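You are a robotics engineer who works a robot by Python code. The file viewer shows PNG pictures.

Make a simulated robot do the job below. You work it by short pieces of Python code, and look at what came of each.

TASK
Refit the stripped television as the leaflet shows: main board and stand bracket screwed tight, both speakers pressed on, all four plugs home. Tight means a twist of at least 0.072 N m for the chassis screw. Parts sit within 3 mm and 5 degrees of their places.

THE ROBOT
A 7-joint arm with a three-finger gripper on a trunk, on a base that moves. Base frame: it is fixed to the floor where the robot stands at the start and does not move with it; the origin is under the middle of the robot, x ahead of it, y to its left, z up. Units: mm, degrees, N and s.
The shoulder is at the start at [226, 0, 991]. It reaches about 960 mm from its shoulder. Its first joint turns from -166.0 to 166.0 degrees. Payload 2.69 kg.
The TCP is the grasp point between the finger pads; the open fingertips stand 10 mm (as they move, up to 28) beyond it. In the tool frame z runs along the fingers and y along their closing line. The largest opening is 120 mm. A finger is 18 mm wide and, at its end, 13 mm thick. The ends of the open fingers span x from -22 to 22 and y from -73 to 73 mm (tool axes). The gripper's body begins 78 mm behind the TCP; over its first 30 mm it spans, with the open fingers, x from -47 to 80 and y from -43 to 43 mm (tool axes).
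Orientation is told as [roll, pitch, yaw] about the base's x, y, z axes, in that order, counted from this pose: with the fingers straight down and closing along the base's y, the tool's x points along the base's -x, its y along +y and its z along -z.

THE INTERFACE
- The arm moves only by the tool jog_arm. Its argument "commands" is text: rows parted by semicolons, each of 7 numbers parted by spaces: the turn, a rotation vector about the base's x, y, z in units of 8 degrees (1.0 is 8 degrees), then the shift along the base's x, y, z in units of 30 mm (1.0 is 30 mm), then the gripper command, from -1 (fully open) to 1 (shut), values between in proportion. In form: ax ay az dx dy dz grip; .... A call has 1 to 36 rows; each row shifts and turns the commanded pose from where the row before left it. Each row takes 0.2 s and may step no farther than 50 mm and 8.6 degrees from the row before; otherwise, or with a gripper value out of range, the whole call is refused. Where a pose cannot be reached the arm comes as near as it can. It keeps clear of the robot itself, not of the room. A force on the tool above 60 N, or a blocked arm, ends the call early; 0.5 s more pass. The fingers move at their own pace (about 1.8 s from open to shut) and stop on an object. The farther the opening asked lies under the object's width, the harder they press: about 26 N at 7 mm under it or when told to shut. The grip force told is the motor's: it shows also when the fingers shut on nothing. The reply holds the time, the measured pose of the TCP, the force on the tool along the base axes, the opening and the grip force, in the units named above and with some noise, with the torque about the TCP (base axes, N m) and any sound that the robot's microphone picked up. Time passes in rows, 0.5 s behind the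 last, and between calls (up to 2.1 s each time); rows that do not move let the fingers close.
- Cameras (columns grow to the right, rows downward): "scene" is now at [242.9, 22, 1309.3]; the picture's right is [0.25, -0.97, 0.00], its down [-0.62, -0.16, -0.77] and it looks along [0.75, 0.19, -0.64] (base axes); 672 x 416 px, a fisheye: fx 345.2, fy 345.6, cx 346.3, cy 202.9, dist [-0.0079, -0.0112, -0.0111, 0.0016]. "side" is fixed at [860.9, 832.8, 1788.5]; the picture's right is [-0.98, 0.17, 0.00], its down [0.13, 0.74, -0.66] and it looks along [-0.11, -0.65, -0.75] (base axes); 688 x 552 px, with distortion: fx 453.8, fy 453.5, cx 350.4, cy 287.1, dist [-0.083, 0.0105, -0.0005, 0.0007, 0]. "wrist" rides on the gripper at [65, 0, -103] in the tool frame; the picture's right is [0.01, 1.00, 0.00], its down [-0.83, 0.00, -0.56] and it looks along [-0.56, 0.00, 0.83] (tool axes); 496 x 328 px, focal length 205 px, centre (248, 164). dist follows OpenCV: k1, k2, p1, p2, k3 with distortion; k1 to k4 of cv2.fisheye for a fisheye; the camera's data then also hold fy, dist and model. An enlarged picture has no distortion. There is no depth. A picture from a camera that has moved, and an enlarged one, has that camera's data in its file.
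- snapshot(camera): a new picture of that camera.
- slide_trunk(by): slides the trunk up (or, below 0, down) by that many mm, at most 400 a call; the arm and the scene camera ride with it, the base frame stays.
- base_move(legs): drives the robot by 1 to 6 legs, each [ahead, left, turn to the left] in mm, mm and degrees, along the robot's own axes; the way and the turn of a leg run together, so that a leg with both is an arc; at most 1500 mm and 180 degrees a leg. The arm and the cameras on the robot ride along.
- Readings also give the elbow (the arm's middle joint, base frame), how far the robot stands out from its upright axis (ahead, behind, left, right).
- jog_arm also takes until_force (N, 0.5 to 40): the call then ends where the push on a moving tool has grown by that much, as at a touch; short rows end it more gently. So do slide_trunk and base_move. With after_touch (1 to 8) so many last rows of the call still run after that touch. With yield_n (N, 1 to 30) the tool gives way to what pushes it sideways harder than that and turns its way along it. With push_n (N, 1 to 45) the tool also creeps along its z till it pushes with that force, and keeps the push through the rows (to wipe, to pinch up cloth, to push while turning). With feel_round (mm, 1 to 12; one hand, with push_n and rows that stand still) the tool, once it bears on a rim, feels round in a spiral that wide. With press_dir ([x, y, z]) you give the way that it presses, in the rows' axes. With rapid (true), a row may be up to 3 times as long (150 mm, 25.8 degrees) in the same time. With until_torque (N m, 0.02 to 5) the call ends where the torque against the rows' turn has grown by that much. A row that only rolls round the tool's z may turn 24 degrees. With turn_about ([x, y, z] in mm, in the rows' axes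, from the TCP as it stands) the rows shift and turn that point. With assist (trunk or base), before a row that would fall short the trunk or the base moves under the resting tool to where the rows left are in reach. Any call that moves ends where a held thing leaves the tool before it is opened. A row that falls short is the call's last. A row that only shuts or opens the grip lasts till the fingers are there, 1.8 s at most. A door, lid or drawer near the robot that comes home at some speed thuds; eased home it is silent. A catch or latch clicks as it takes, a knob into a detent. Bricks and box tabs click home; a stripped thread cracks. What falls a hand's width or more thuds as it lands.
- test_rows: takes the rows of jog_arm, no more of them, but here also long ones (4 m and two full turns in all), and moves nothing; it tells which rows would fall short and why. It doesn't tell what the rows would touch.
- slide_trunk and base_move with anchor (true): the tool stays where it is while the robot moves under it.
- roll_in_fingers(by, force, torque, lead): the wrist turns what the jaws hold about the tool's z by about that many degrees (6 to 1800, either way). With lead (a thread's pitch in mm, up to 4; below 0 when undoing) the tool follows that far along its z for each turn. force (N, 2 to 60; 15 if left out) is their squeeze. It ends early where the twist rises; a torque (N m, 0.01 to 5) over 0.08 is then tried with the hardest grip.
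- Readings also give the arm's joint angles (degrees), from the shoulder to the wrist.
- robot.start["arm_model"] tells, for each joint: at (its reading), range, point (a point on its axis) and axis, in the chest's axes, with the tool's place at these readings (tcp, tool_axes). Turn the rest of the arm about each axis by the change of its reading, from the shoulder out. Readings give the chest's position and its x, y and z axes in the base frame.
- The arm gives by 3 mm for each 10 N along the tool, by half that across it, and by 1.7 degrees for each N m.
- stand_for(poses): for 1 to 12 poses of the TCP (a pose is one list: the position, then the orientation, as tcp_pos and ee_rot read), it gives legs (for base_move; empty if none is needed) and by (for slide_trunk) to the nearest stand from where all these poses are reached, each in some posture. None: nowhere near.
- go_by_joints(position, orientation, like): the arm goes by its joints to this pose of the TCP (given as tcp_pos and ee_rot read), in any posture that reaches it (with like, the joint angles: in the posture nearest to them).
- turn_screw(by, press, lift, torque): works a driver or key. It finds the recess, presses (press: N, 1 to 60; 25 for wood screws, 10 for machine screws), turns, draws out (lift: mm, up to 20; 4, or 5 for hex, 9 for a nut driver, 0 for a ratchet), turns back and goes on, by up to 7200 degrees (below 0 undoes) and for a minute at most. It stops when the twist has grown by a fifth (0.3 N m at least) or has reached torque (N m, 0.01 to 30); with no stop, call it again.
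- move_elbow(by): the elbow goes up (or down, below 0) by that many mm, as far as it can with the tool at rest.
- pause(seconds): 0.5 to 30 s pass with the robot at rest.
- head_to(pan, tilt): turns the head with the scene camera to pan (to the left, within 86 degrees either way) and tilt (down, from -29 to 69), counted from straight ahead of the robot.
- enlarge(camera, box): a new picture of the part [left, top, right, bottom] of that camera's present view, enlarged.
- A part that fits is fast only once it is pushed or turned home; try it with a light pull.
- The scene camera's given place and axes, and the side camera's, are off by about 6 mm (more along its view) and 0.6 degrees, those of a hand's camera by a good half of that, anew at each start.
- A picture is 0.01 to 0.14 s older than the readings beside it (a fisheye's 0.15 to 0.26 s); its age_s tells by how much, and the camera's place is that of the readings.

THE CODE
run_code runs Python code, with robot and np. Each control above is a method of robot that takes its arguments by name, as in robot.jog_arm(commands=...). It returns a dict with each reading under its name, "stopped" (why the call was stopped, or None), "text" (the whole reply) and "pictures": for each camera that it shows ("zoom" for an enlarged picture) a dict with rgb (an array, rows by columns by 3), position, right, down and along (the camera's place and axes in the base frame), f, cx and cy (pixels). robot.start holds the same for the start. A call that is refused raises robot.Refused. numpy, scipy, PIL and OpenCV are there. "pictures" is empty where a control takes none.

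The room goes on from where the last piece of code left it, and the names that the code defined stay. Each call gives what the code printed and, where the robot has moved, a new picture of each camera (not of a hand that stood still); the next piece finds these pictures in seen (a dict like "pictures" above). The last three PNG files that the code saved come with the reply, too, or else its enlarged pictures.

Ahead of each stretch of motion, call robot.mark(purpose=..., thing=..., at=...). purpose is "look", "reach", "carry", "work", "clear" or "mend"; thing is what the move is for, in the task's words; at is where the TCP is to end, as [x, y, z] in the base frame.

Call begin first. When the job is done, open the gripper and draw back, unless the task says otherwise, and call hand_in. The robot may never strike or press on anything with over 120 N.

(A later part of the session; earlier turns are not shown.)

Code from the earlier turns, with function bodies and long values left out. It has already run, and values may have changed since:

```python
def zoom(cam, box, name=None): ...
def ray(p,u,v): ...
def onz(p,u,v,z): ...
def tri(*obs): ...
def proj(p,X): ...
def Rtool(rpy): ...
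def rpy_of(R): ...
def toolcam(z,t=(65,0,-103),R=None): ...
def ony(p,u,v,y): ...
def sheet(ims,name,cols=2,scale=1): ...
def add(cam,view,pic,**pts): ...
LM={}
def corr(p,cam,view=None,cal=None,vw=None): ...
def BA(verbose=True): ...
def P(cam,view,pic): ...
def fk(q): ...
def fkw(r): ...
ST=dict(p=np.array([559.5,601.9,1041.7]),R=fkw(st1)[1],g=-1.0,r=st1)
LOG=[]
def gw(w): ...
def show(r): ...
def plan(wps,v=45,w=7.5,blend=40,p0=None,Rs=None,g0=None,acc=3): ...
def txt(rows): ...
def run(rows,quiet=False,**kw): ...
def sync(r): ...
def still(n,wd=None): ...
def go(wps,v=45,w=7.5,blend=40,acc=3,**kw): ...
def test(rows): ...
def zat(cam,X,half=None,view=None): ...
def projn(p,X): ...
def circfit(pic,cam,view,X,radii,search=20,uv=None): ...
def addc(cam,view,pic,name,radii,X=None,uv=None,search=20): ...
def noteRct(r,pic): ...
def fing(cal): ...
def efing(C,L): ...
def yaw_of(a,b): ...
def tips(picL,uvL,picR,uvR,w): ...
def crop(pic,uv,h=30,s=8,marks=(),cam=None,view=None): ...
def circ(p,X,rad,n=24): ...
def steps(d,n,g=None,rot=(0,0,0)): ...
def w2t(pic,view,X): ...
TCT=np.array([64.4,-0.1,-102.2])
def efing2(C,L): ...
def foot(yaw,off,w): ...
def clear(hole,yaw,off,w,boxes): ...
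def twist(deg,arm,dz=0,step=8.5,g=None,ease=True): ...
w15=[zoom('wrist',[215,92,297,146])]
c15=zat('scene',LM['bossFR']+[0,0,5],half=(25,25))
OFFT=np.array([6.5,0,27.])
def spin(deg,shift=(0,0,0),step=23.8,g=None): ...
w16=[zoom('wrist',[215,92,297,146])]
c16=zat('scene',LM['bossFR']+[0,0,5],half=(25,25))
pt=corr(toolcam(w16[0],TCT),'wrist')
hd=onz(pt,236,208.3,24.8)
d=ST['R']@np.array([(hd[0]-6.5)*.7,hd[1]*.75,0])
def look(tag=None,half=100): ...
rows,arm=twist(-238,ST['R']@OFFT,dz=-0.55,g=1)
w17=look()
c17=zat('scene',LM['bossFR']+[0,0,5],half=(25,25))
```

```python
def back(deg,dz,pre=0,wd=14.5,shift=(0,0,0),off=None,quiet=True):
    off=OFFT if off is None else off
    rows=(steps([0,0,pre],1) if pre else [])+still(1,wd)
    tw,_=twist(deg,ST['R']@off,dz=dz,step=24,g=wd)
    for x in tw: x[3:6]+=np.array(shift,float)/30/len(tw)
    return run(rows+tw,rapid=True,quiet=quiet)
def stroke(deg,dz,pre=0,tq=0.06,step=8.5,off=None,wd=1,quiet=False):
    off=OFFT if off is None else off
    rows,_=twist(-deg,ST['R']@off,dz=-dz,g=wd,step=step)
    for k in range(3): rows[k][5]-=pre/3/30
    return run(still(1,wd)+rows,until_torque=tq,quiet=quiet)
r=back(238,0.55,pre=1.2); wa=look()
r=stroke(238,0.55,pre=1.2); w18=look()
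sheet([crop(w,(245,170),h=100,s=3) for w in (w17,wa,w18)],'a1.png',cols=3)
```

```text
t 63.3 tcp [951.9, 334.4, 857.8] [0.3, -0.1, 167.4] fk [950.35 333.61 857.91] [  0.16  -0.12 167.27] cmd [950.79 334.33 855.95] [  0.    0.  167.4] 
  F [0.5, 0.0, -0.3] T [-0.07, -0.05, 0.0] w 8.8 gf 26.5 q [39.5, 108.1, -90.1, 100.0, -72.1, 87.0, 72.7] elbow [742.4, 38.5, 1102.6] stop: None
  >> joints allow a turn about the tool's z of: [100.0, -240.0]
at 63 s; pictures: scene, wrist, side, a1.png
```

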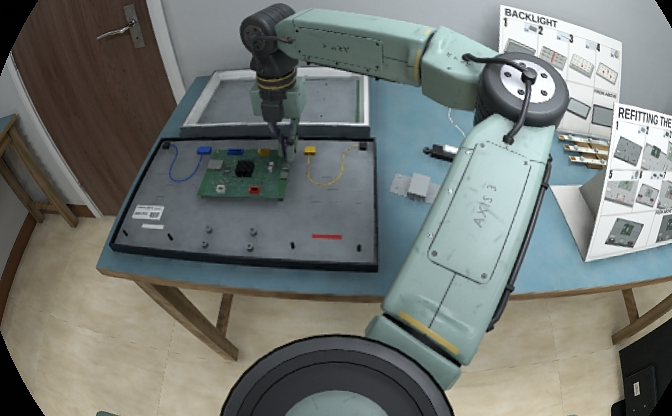

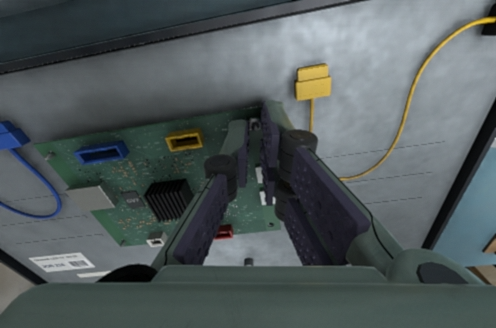

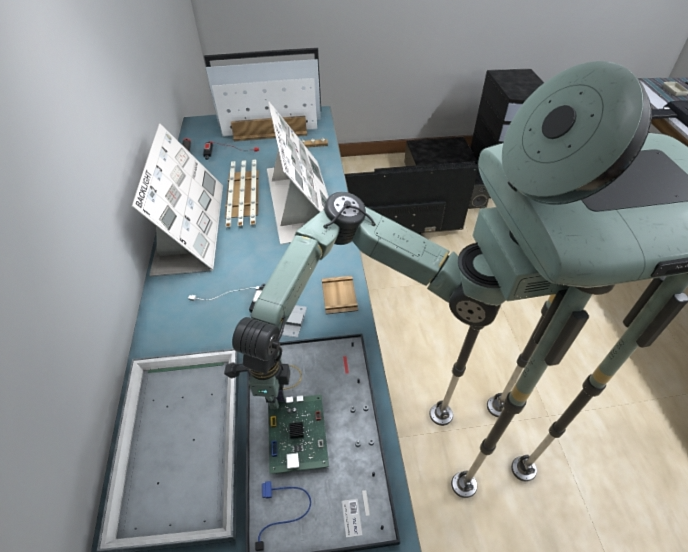

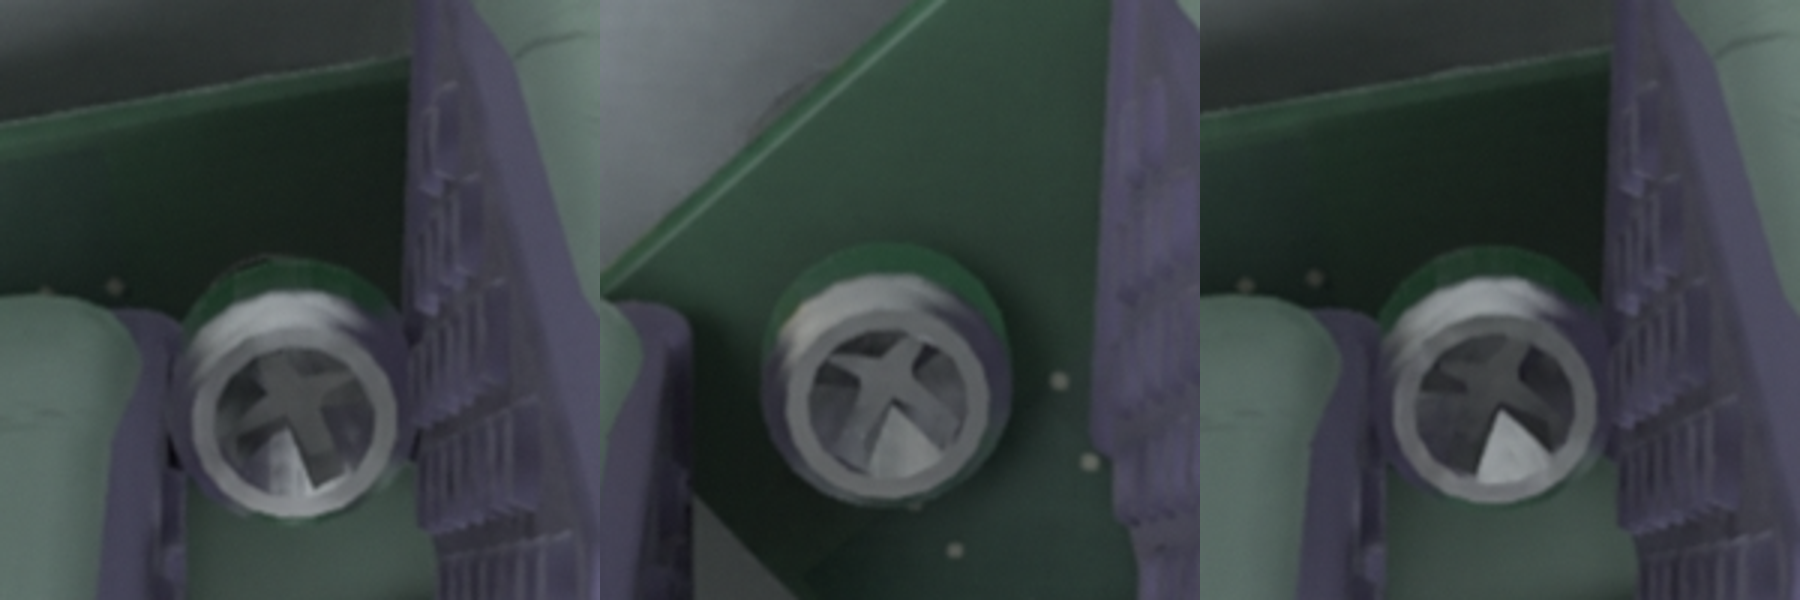

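```python
for p,R,x in LOG[-4:]: print(p,x['tcp_pos'],fkw(x)[0],x['wrist_force'],x['chest position'])
r=back(238,-0.3,quiet=False); wa=look()
r=stroke(238,0.55); w19=look()
sheet([crop(w,(245,170),h=100,s=3) for w in (w18,wa,w19)],'a1.png',cols=3)
```

```text
[950.35 333.75 857.86] [961.0, 338.3, 857.9] [961.06 337.26 857.5 ] [0.3, 0.7, -0.1] [355.0, 229.4, 990.4]
[950.79 334.33 855.95] [950.8, 332.9, 857.1] [950.4  332.88 857.16] [0.8, -0.8, 3.9] [355.2, 229.5, 990.5]
[961.7  337.54 857.7 ] [962.3, 337.0, 858.7] [961.37 337.69 859.68] [-0.2, -0.1, -0.2] [355.3, 229.7, 990.5]
[950.79 334.33 855.95] [951.9, 334.4, 857.8] [950.35 333.61 857.91] [0.5, 0.0, -0.3] [355.3, 229.6, 990.8]
t 66.2 tcp [962.8, 337.4, 857.1] [0.1, -0.2, 45.4] fk [962.3  337.16 857.68] [ 0.15 -0.13 45.37] cmd [961.7  337.54 855.65] [ 0.   0.  45.4] 
  F [-0.8, 0.3, -0.8] T [0.04, -0.01, -0.02] w 14.6 gf 0.0 q [36.9, 94.5, -79.1, 97.6, -83.9, 100.0, -163.7] elbow [761.1, 42.8, 1025.4] stop: None
  >> joints allow a turn about the tool's z of: [340.0, 0.0]
t 72.8 tcp [952.1, 333.0, 858.1] [-0.1, 0.2, 167.0] fk [950.84 333.15 857.34] [ -0.19   0.08 166.99] cmd [950.79 334.33 855.1 ] [  0.    0.  167.4] 
  F [-0.3, -0.1, 0.7] T [-0.01, -0.05, 0.02] w 8.7 gf 25.5 q [39.8, 108.0, -90.0, 100.4, -72.3, 86.6, 73.1] elbow [741.1, 38.5, 1102.0] stop: None
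  >> joints allow a turn about the tool's z of: [100.0, -240.0]
at 73 s; pictures: scene, wrist, side, a1.png
```

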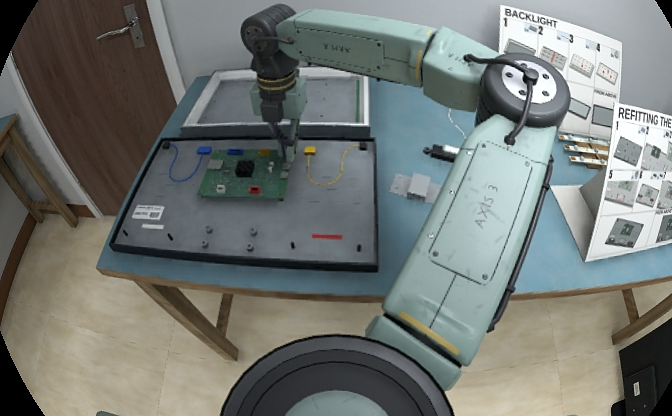

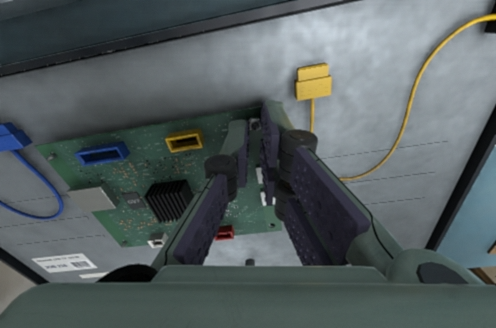

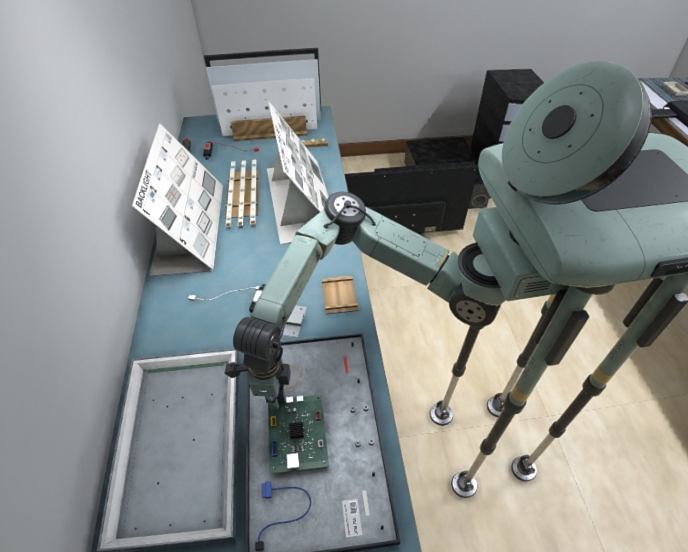

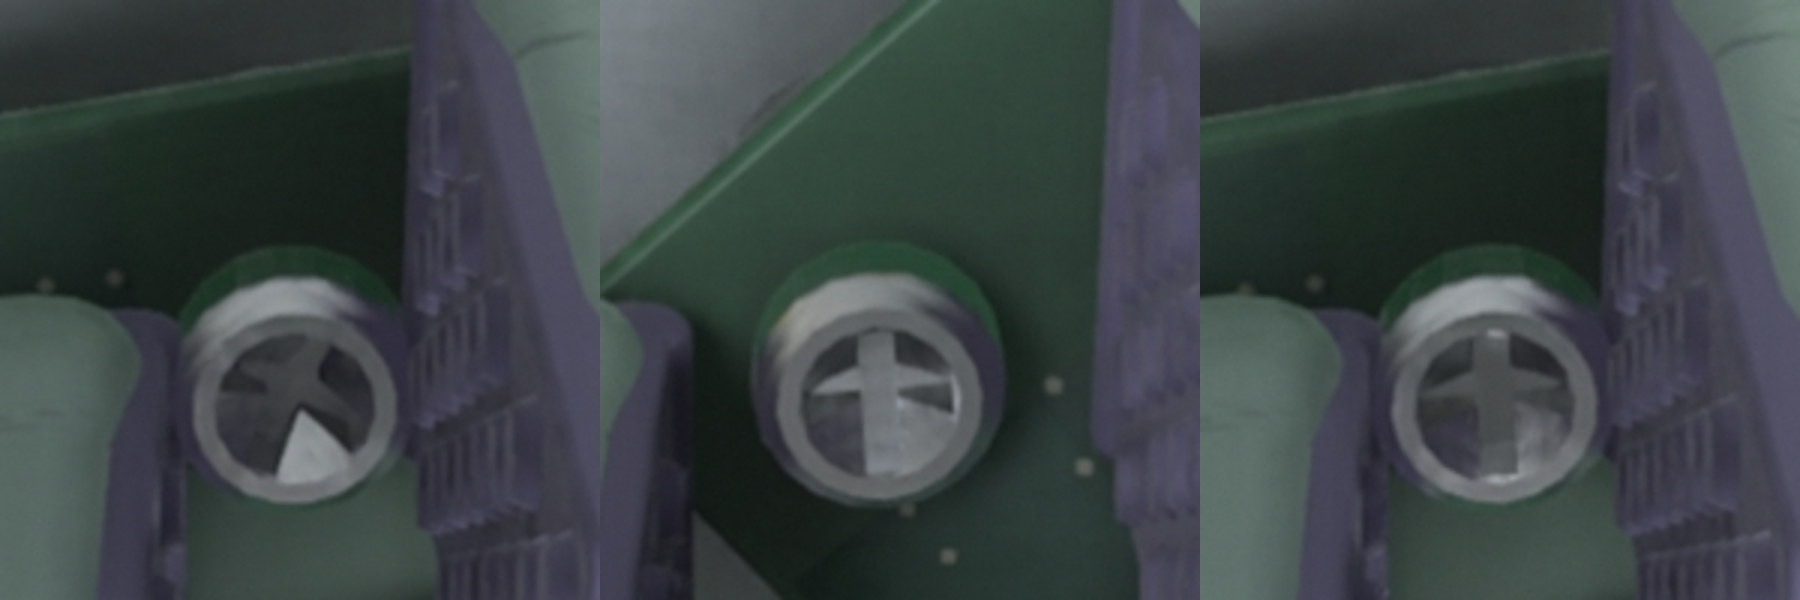

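```python
r=back(238,0.0); wa=look()
r=stroke(238,0.55,wd=5.3,tq=0.05); w20=look()
sheet([crop(w,(245,170),h=100,s=3) for w in (w19,wa,w20)],'a1.png',cols=3)
```

```text
t 82.2 tcp [951.5, 333.2, 857.3] [-0.2, 0.2, 167.1] fk [951.7  334.6  856.07] [ -0.15   0.17 167.11] cmd [950.79 334.33 854.55] [  0.    0.  167.4] 
  F [3.1, -1.2, -0.1] T [0.01, -0.11, 0.0] w 8.8 gf 18.2 q [39.8, 107.2, -89.4, 100.4, -73.1, 87.3, 73.2] elbow [744.0, 36.7, 1096.9] stop: None
  >> joints allow a turn about the tool's z of: [100.0, -240.0]
at 82 s; pictures: scene, wrist, side, a1.png
```

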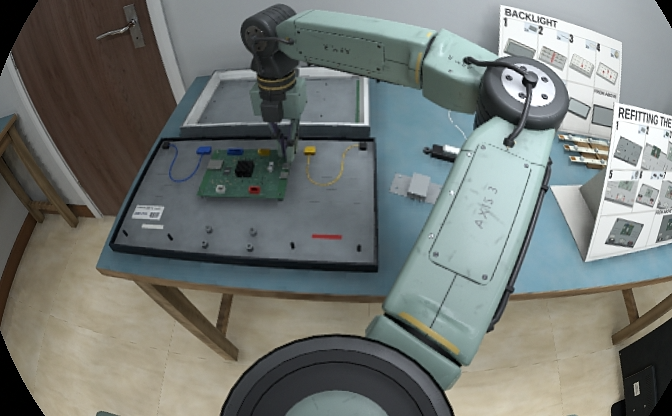

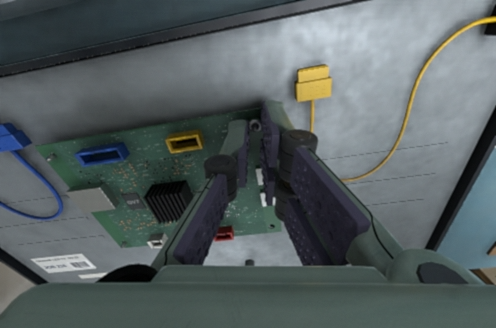

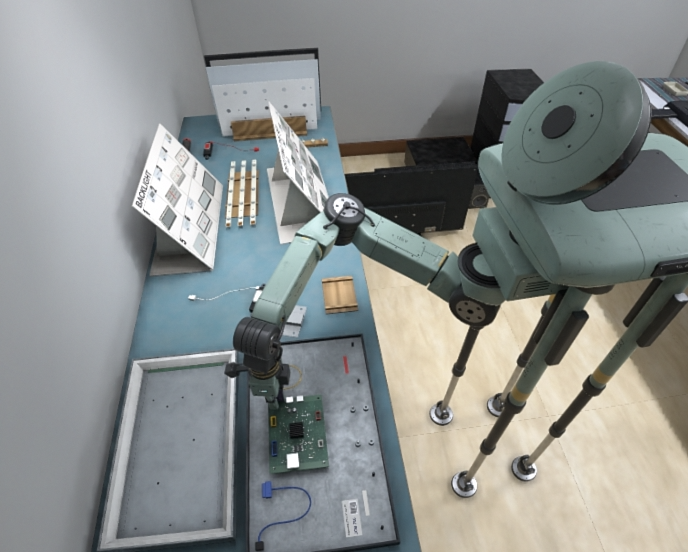

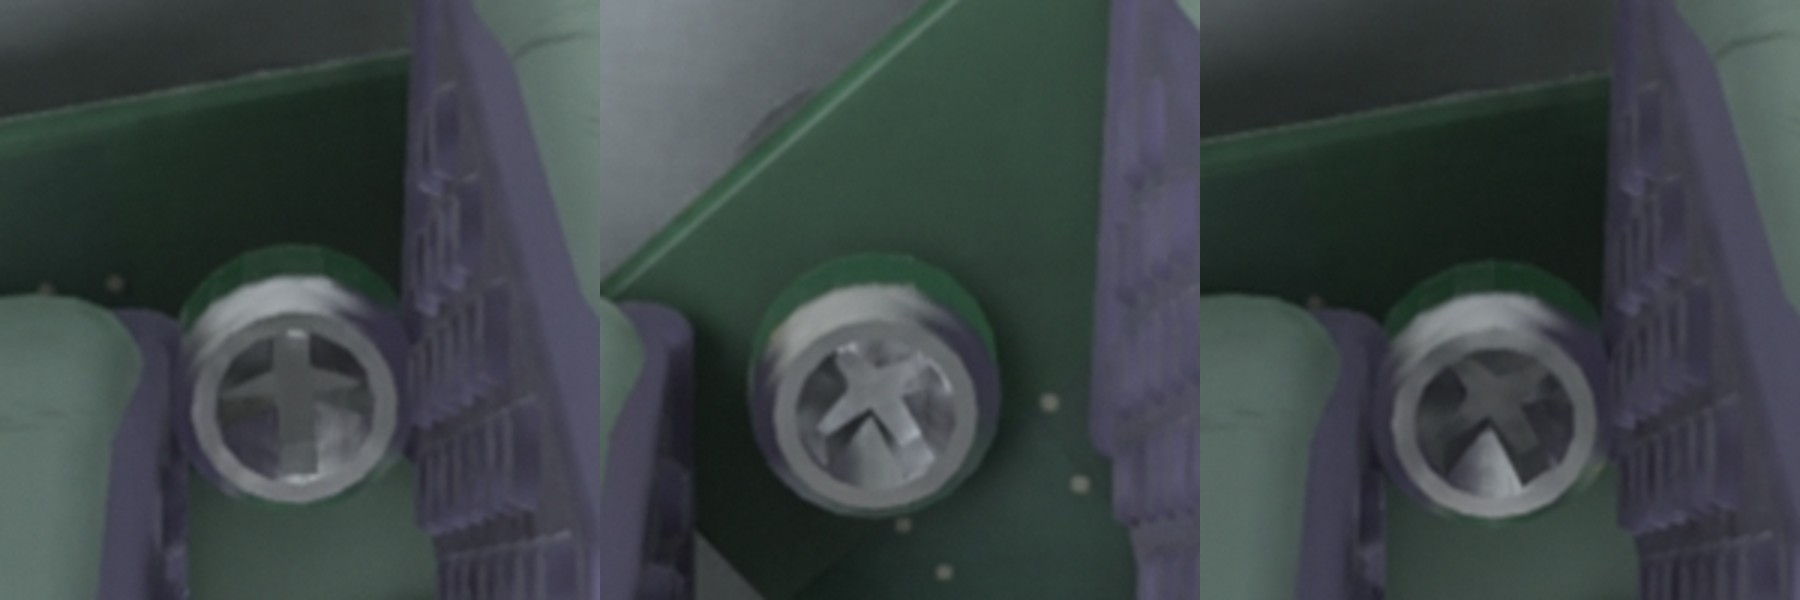

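```python
r=back(238,0.45,shift=(0.7,-0.2,0)); wa=look()
r=stroke(238,0.45,wd=5.3,tq=0.05); w21=look()
sheet([crop(w,(245,170),h=100,s=3) for w in (w20,wa,w21)],'a1.png',cols=3)
```

```text
t 91.9 tcp [951.4, 334.7, 857.3] [0.0, -0.1, 167.0] fk [951.89 334.79 856.81] [ -0.03  -0.04 167.05] cmd [951.49 334.13 854.55] [  0.    0.  167.4] 
  F [0.1, -2.1, -0.4] T [0.0, -0.01, -0.02] w 8.7 gf 18.4 q [39.6, 107.0, -89.3, 100.1, -73.1, 87.7, 73.2] elbow [744.9, 35.8, 1095.6] stop: None
  >> joints allow a turn about the tool's z of: [100.0, -240.0]
at 92 s; pictures: scene, wrist, side, a1.png
```

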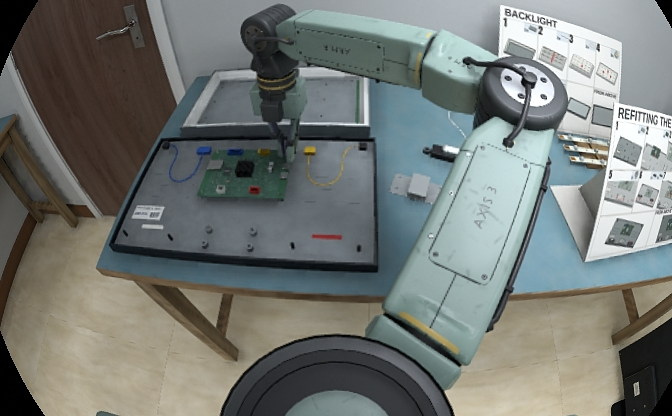

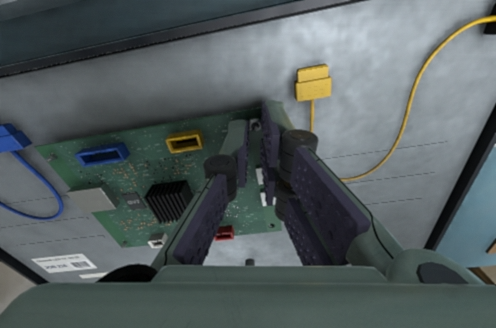

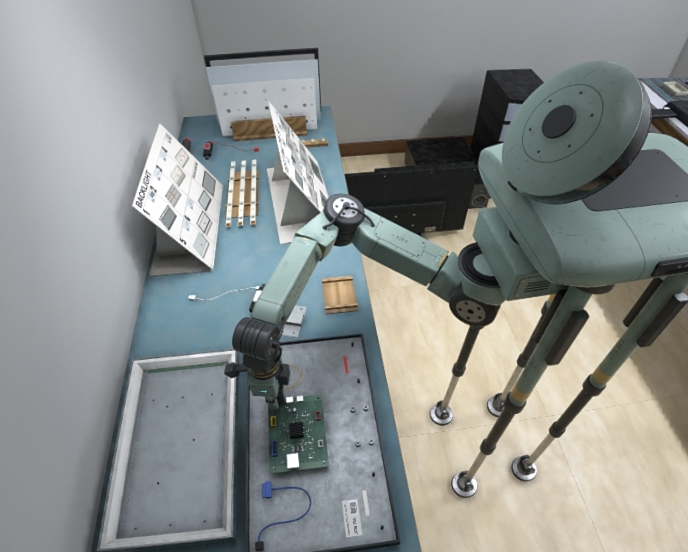

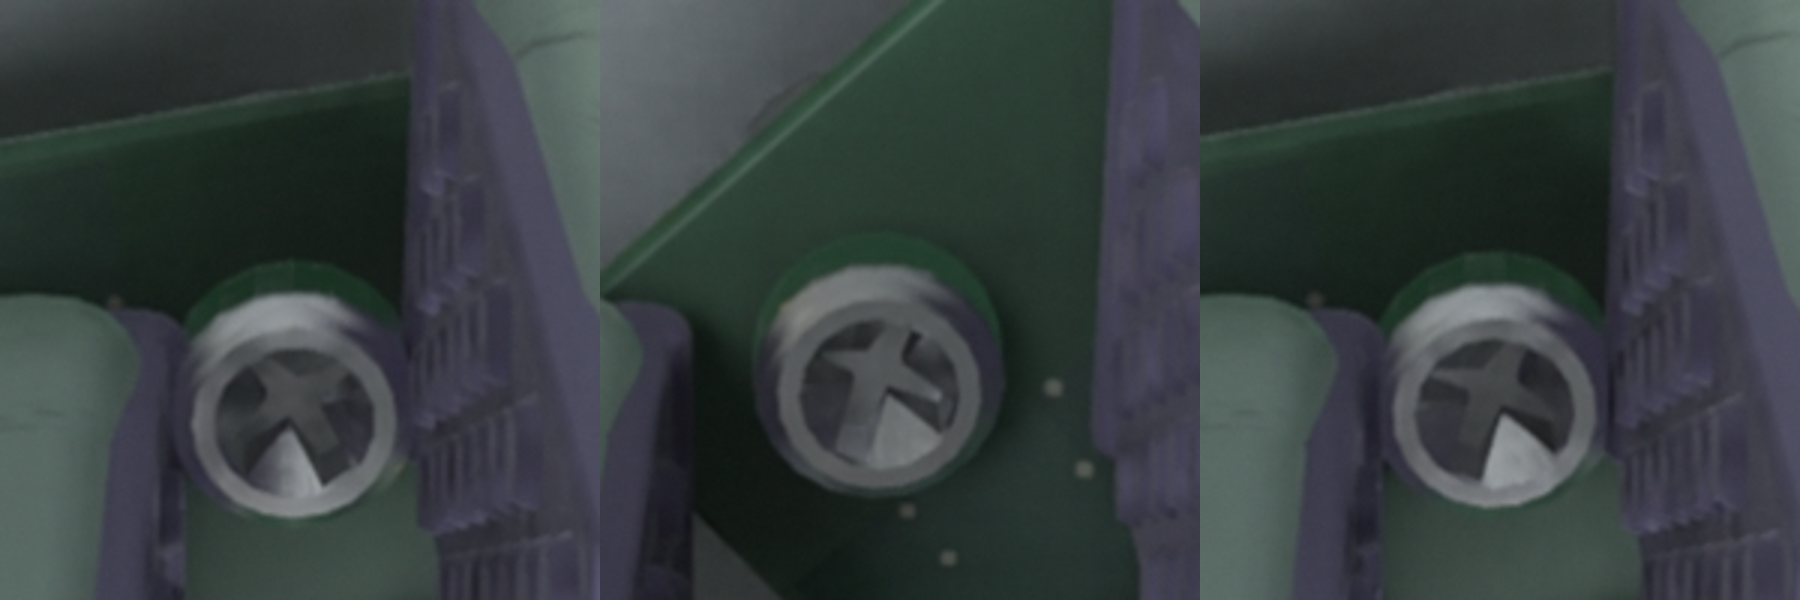

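```python
r=back(238,0.45,shift=(0.1,-0.25,0)); wa=look()
r=stroke(238,0.45,wd=5.3,tq=0.05); w22=look()
sheet([crop(w,(245,170),h=100,s=3) for w in (w21,wa,w22)],'a1.png',cols=3)
```

```text
t 102.2 tcp [952.2, 333.8, 857.3] [0.0, -0.4, 167.1] fk [952.12 333.95 856.63] [ -0.08  -0.52 167.25] cmd [951.59 333.88 854.55] [  0.    0.  167.4] 
  F [-2.4, 0.1, 0.0] T [-0.03, 0.05, 0.01] w 8.6 gf 17.2 q [39.5, 106.9, -89.3, 99.8, -72.7, 87.9, 72.8] elbow [742.4, 38.8, 1093.8] stop: None
  >> joints allow a turn about the tool's z of: [100.0, -240.0]
at 102 s; pictures: scene, wrist, side, a1.png
```

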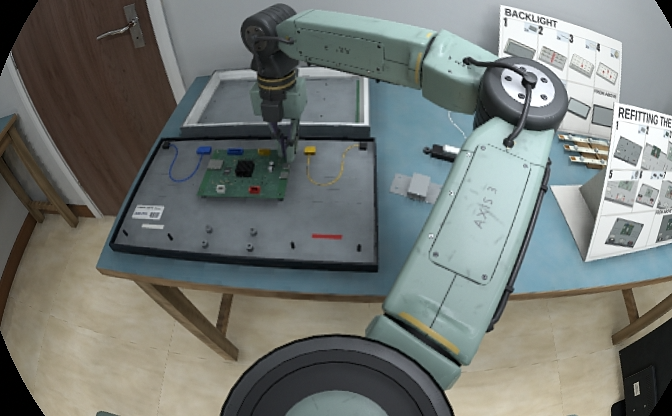

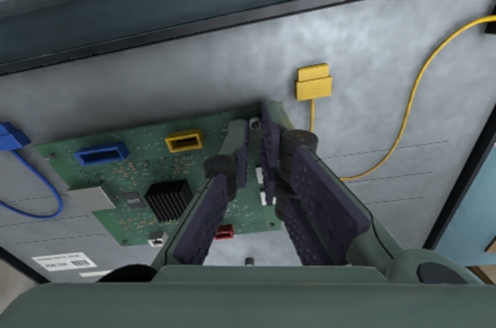

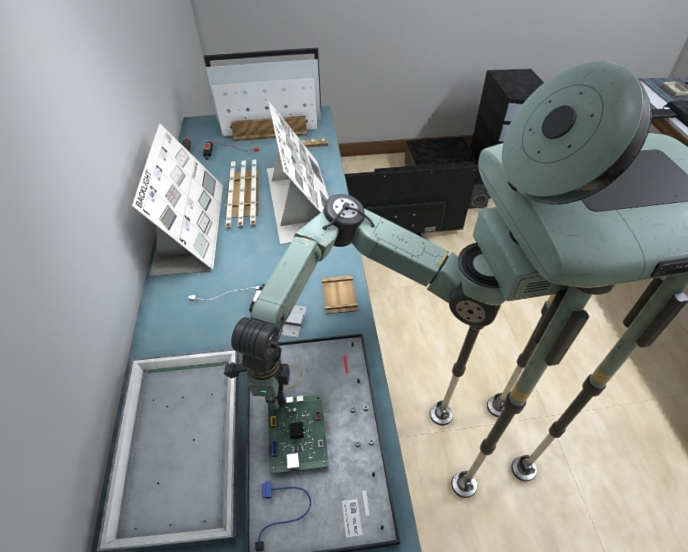

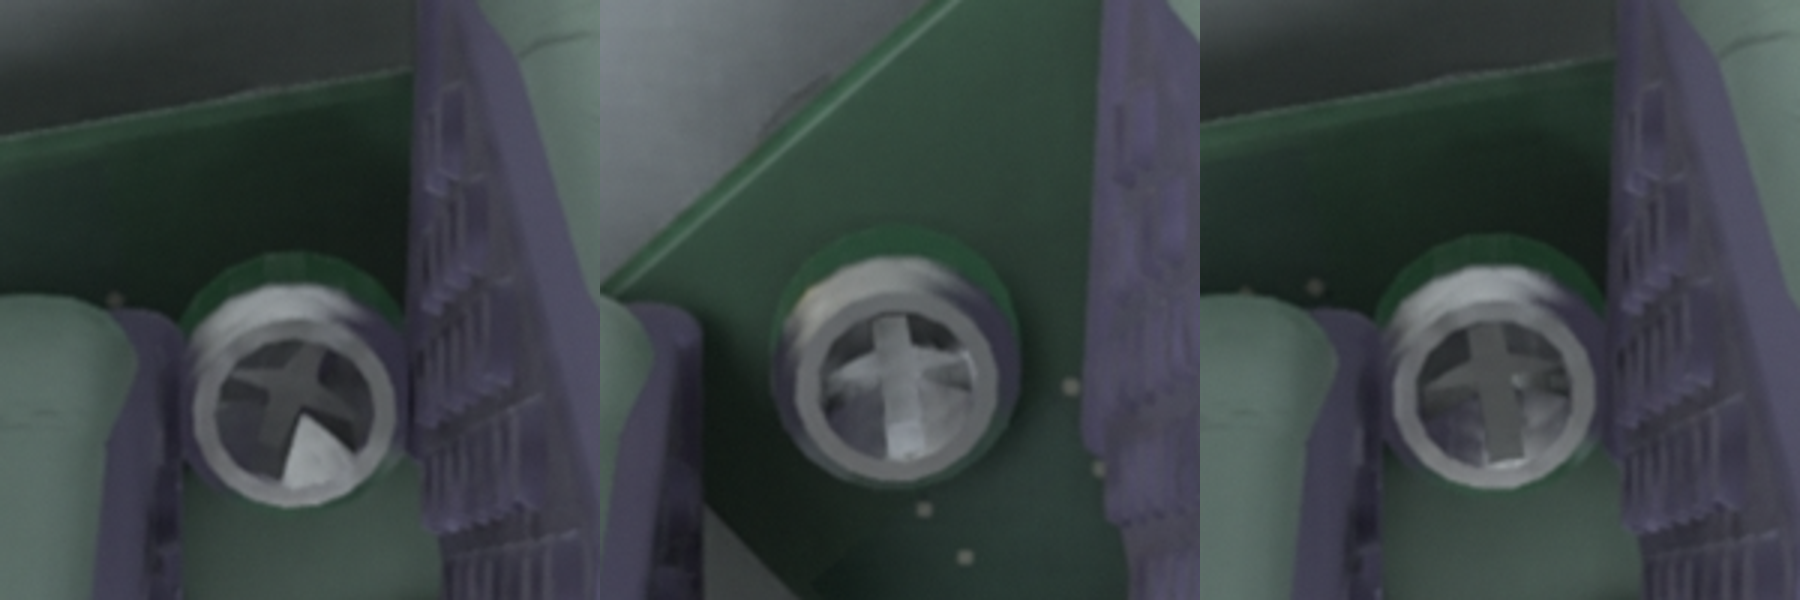

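```python
def c2p(u,v): return (145+u/3,70+v/3)
pt=corr(toolcam(wa,TCT),'wrist')
for h in (3,4,5,6):
    A=Rtool([0,0,45.3]); B=Rtool([0,0,167.1])
    ha=onz(pt,*c2p(296,384),30.7-h-0.53); hb=onz(pt,*c2p(295,392),30.3-h); hc=onz(pt,*c2p(299,368),33.3-h-3.0)
    print(h,[(A@(onz(pt,*c2p(*q),30.7)-ha))[:2] for q in [(470,387),(499,469),(324,510),(365,557)]],'|',[(B@(onz(pt,*c2p(*q),30.3)-hb))[:2] for q in [(116,287)]],[(B@(onz(pt,*c2p(*q),33.3)-hc))[:2] for q in [(52,239),(120,232),(158,411),(125,589)]])
c22=zat('scene',LM['bossFR']+[0,0,5],half=(25,25)); s22=zat('side',LM['bossFR']+[0,0,5],half=(25,25))
sheet([crop(c22,(336,336),h=100,s=3),crop(s22,(344,274),h=100,s=3)],'a1.png')
```

```text
3 [array([-3.6 ,  5.79]), array([-2.16,  9.02]), array([3.72, 5.61]), array([3.95, 8.14])] | [array([4.21, 5.76])] [array([4.55, 8.31]), array([4.25, 5.77]), array([-3.01,  5.98]), array([-10.05,   8.92])]
4 [array([-3.32,  6.11]), array([-1.89,  9.34]), array([4.  , 5.93]), array([4.22, 8.46])] | [array([3.79, 5.82])] [array([4.13, 8.37]), array([3.84, 5.83]), array([-3.42,  6.04]), array([-10.46,   8.98])]
5 [array([-3.05,  6.43]), array([-1.62,  9.67]), array([4.27, 6.25]), array([4.49, 8.79])] | [array([3.37, 5.89])] [array([3.72, 8.43]), array([3.43, 5.89]), array([-3.84,  6.1 ]), array([-10.88,   9.04])]
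6 [array([-2.78,  6.75]), array([-1.34,  9.99]), array([4.54, 6.58]), array([4.76, 9.11])] | [array([2.95, 5.95])] [array([3.31, 8.49]), array([3.01, 5.95]), array([-4.25,  6.16]), array([-11.29,   9.1 ])]
at 102 s; pictures: a1.png
```

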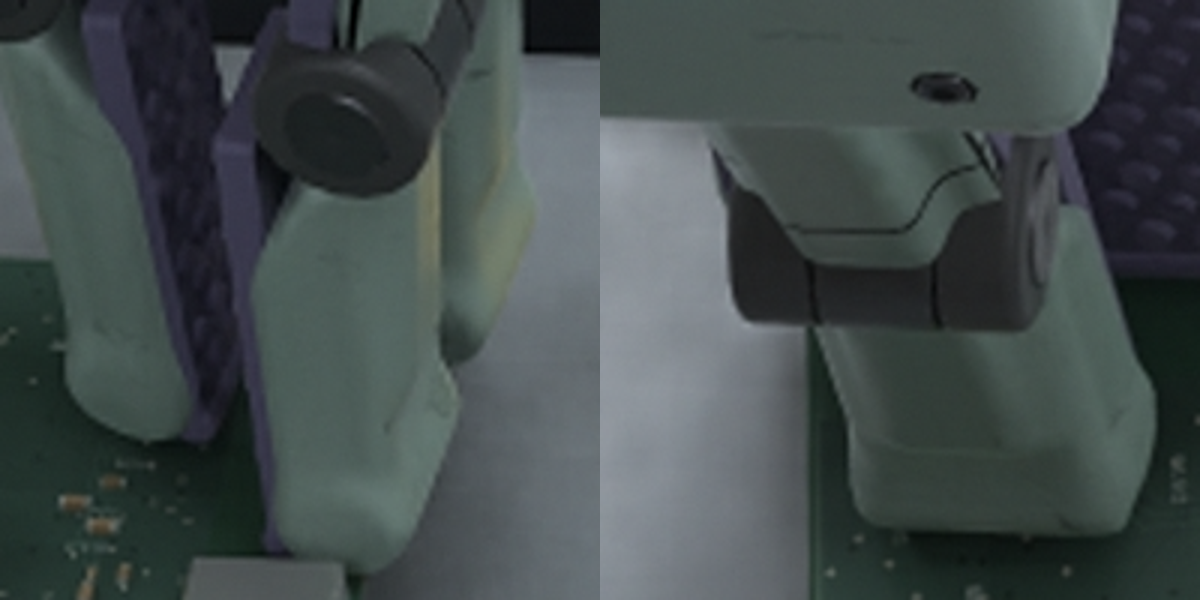

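```python
r=back(238,0.1,shift=(-0.25,0,0)); wa=look()
r=stroke(238,0.2,wd=5.3,tq=0.05,step=7); w23=look()
sheet([crop(w,(245,170),h=100,s=3) for w in (w22,wa,w23)],'a1.png',cols=3)
```

```text
t 107.7 tcp [962.9, 332.8, 856.4] [0.0, 0.0, 11.2] fk [965.35 333.06 856.93] [-0.04 -0.02 11.2 ] cmd [951.34 333.88 854.45] [  0.    0.  167.4] 
  F [0.1, 0.9, -0.5] T [-0.02, -0.02, -0.04] w 8.8 gf 17.8 q [37.4, 95.3, -79.9, 97.4, -83.4, 99.3, -130.2] elbow [762.8, 39.1, 1032.9] stop: stopped in row 7: the torque grew by the amount asked; the commanded pose is now the measured one
  >> joints allow a turn about the tool's z of: [310.0, -40.0]
  >> stopped in row 7: the torque grew by the amount asked; the commanded pose is now the measured one
at 108 s; pictures: scene, wrist, side, a1.png
```

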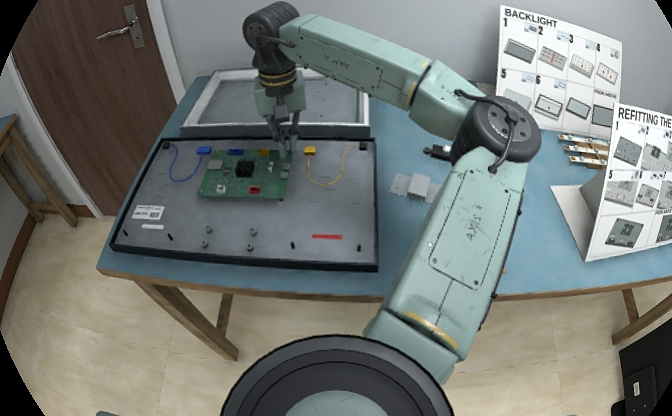

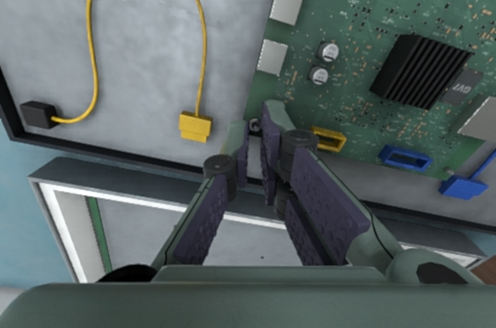

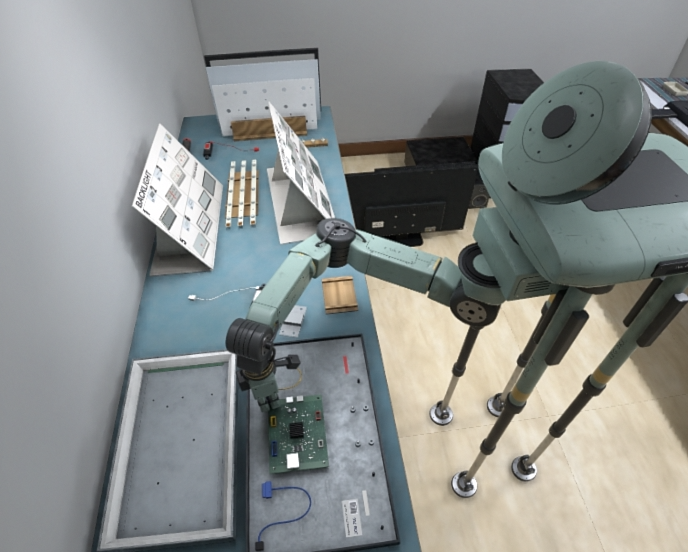

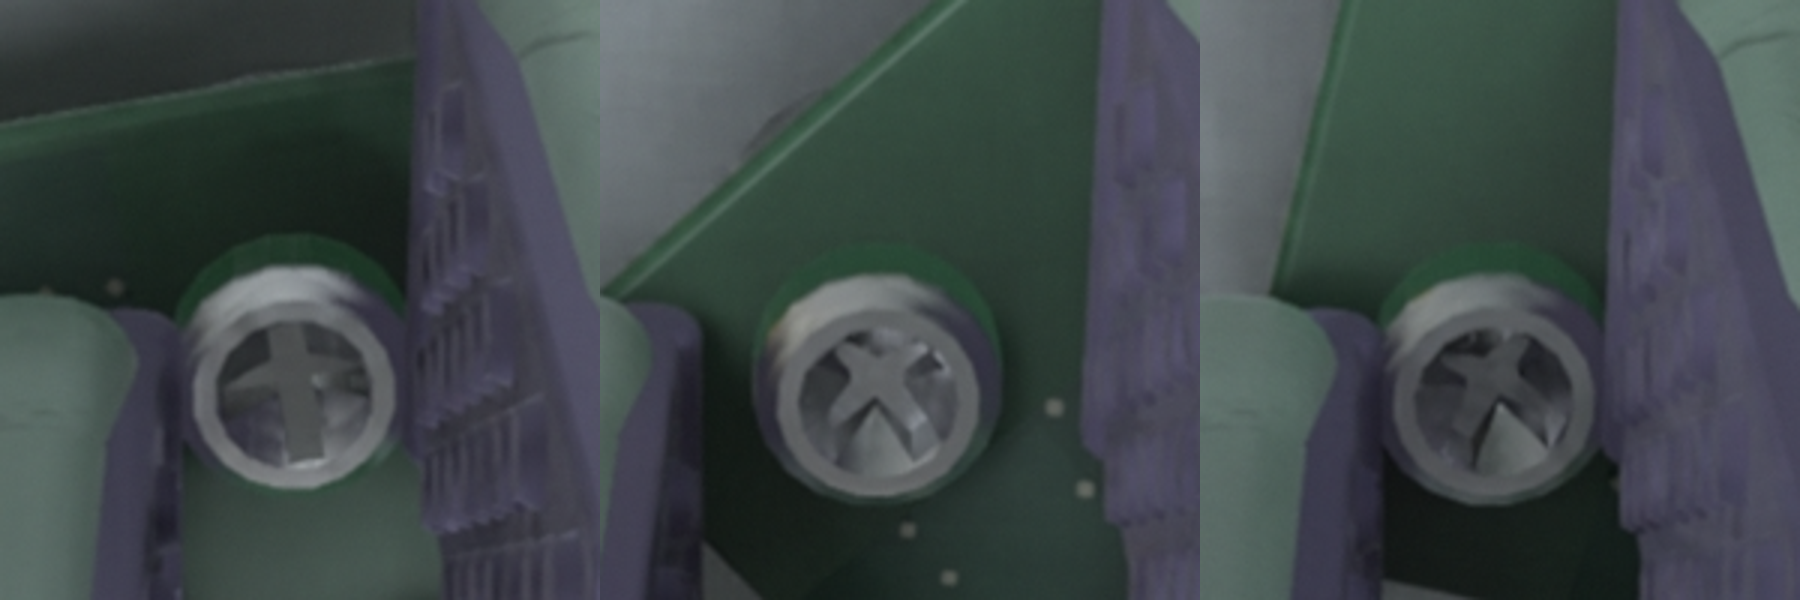

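```python
r=stroke(24,0.0,wd=0,tq=0.11,step=1.5); w24=look()
sheet([crop(w,(245,195),h=50,s=6) for w in (w23,w24)],'a1.png',cols=2)
```

```text
t 113.1 tcp [963.4, 330.8, 857.3] [0.1, 0.0, -13.0] fk [964.95 330.5  857.35] [  0.12  -0.01 -12.94] cmd [962.86 330.1  856.4 ] [  0.    0.  -12.8] 
  F [-0.1, 2.6, -0.1] T [0.07, 0.01, 0.01] w 8.8 gf 17.9 q [38.0, 96.2, -80.6, 97.6, -82.5, 98.3, -106.4] elbow [757.5, 38.5, 1035.2] stop: None
  >> joints allow a turn about the tool's z of: [280.0, -60.0]
at 113 s; pictures: scene, wrist, side, a1.png
```

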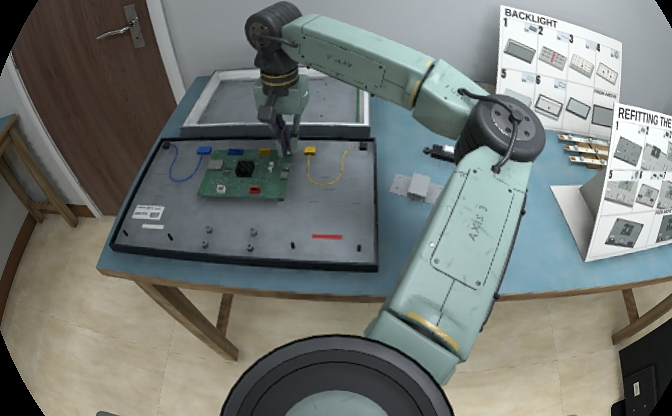

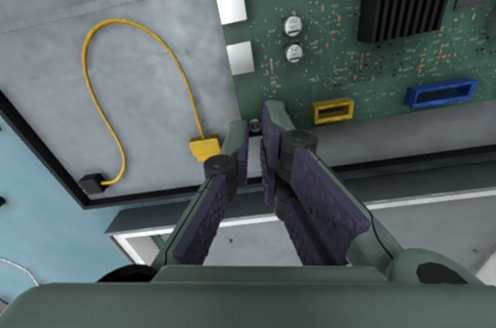

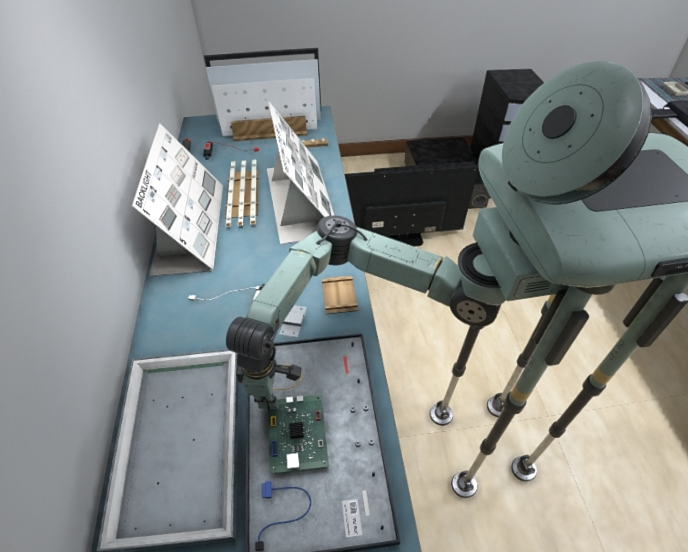

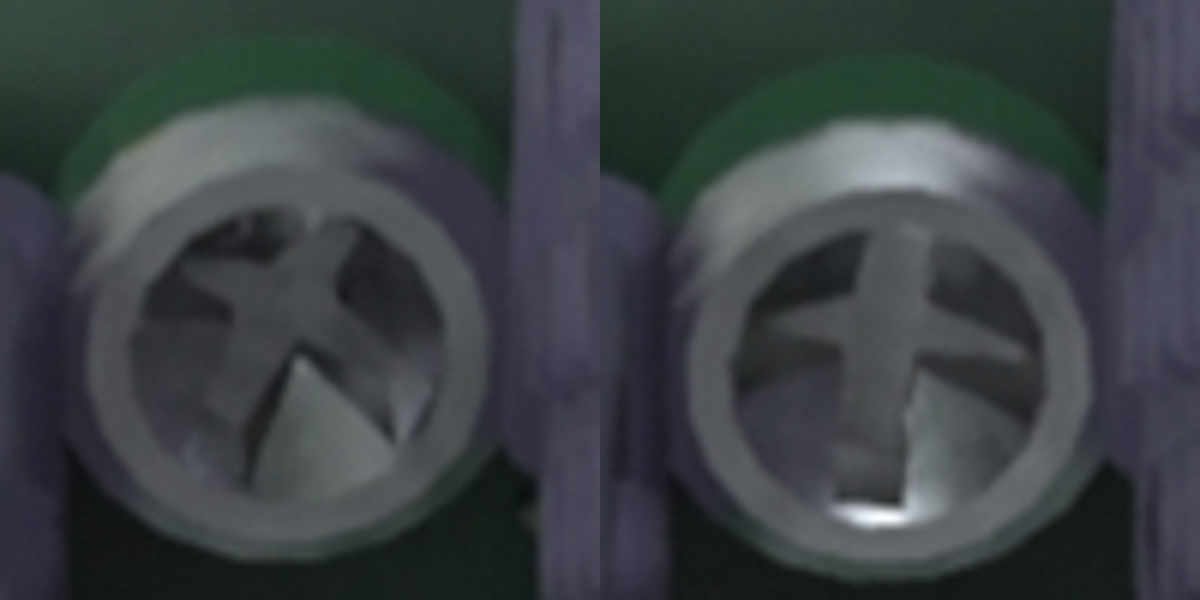

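```python
r=run(still(1,14.5)+steps([0,0.35,-0.2],1,g=14.5),quiet=True)
r=stroke(50,0.0,wd=0,tq=0.09,step=5); w25=look()
sheet([crop(w,(245,195),h=50,s=6) for w in (w24,w25)],'a1.png',cols=2)
```

```text
t 118.1 tcp [960.9, 325.1, 857.0] [0.1, 0.1, -59.4] fk [961.84 326.41 856.17] [ -0.13   0.1  -59.25] cmd [959.49 326.11 856.2 ] [  0.    0.  -62.8] 
  F [0.1, 0.7, 0.1] T [-0.02, 0.05, -0.03] w 9.0 gf 26.0 q [39.0, 98.3, -82.5, 98.3, -80.5, 96.2, -60.4] elbow [756.0, 31.3, 1047.0] stop: stopped in row 11: the torque grew by the amount asked; the commanded pose is now the measured one
  >> joints allow a turn about the tool's z of: [240.0, -110.0]
  >> stopped in row 11: the torque grew by the amount asked; the commanded pose is now the measured one
at 118 s; pictures: scene, wrist, side, a1.png
```

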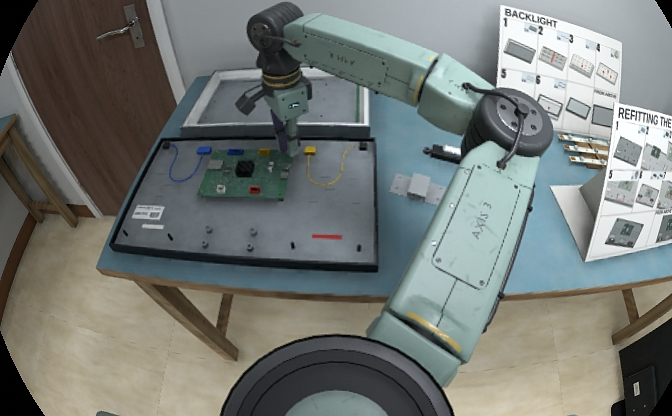

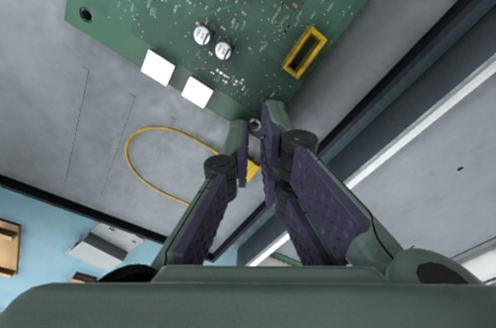

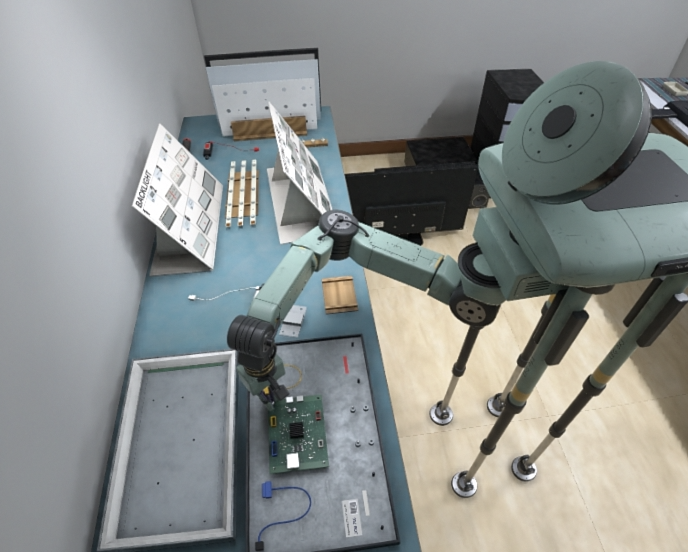

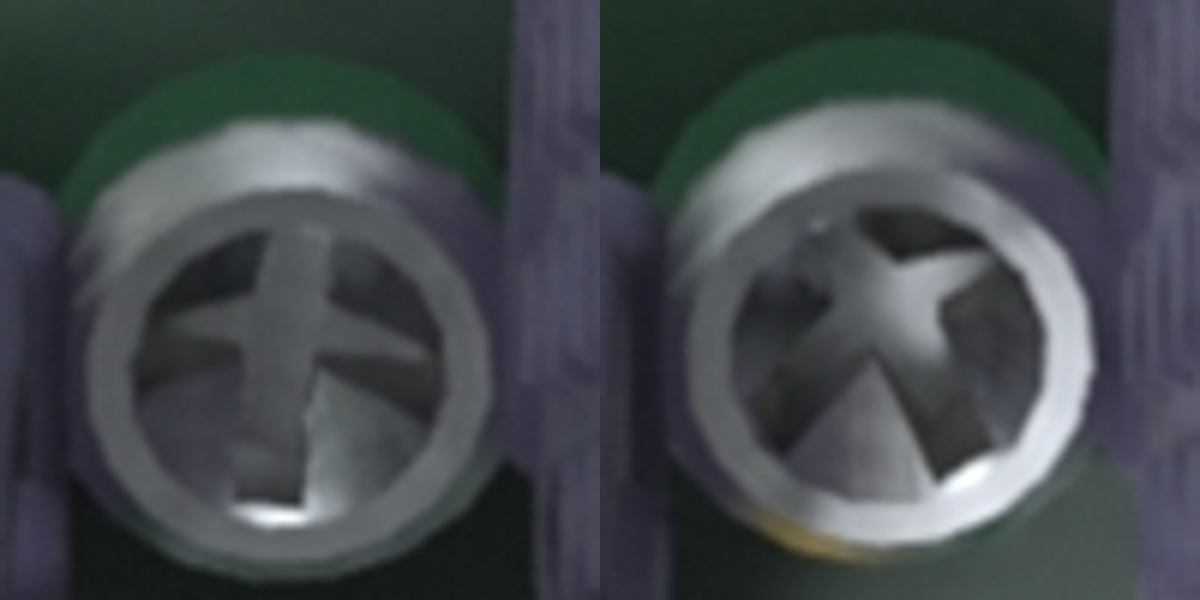

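```python
def tq_screw(r,off=None):
    arm=Rtool(r['ee_rot'])@(OFFT if off is None else off)/1000
    return (np.array(r['ft_torque'])-np.cross(arm,r['wrist_force']))[2]
rows,_=twist(-16,ST['R']@OFFT,step=4)
r=run(rows,until_torque=0.2); print(tq_screw(r))
for i in range(3):
    r=robot.pause(seconds=0.5); print(r['wrist_force'],r['ft_torque'],r['grasp_force'],round(tq_screw(r),3))
print(r['text'])
w26=look()
sheet([crop(w,(245,195),h=50,s=6) for w in (w25,w26)],'a1.png',cols=2)
```

```text
t 119.7 tcp [959.1, 326.8, 856.3] [-0.1, 0.2, -75.0] fk [960.71 325.67 856.46] [ -0.11   0.2  -74.96] cmd [959.68 325.07 856.58] [  0.1   0.1 -75.4] 
  F [-1.2, -0.2, -0.1] T [-0.01, 0.0, 0.03] w 9.3 gf 26.4 q [39.4, 99.1, -83.1, 98.6, -79.7, 95.3, -44.8] elbow [753.7, 32.2, 1053.3] stop: None
  >> joints allow a turn about the tool's z of: [220.0, -120.0]
0.02202077212440913
[-1.0, 0.1, 0.3] [0.05, 0.05, 0.01] 26.3 0.004
[-1.1, -0.1, -0.3] [0.0, 0.07, 0.02] 26.2 0.013
[-1.2, 0.8, 0.3] [0.02, 0.0, 0.0] 25.7 -0.006
time: 121.2
tcp_pos: [959.1, 326.8, 856.3]
ee_rot: [-0.1, 0.2, -75.1]
wrist_force: [-1.2, 0.8, 0.3]
mean force: [-0.86, 0.18, -0.3]
ft_torque: [0.02, 0.0, 0.0]
gripper_width: 9.3
grasp_force: 25.7
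joint angles: [39.4, 99.1, -83.1, 98.6, -79.7, 95.3, -44.7]
elbow: [753.7, 32.2, 1053.3]
trunk travel left (down, up): [-568.0, 45.0]
robot x, y, heading: [228.0, 233.5, -0.0]
stands out: [780.0, 306.0, 306.0, 306.0]
chest position: [357.1, 229.7, 990.9]
chest axes: [[1.0, -0.0001, 0.0], [0.0001, 1.0, 0.0], [0.0, 0.0, 1.0]]
head pan, tilt: [0.0, 52.1]
at 121 s; pictures: scene, wrist, side, a1.png
```

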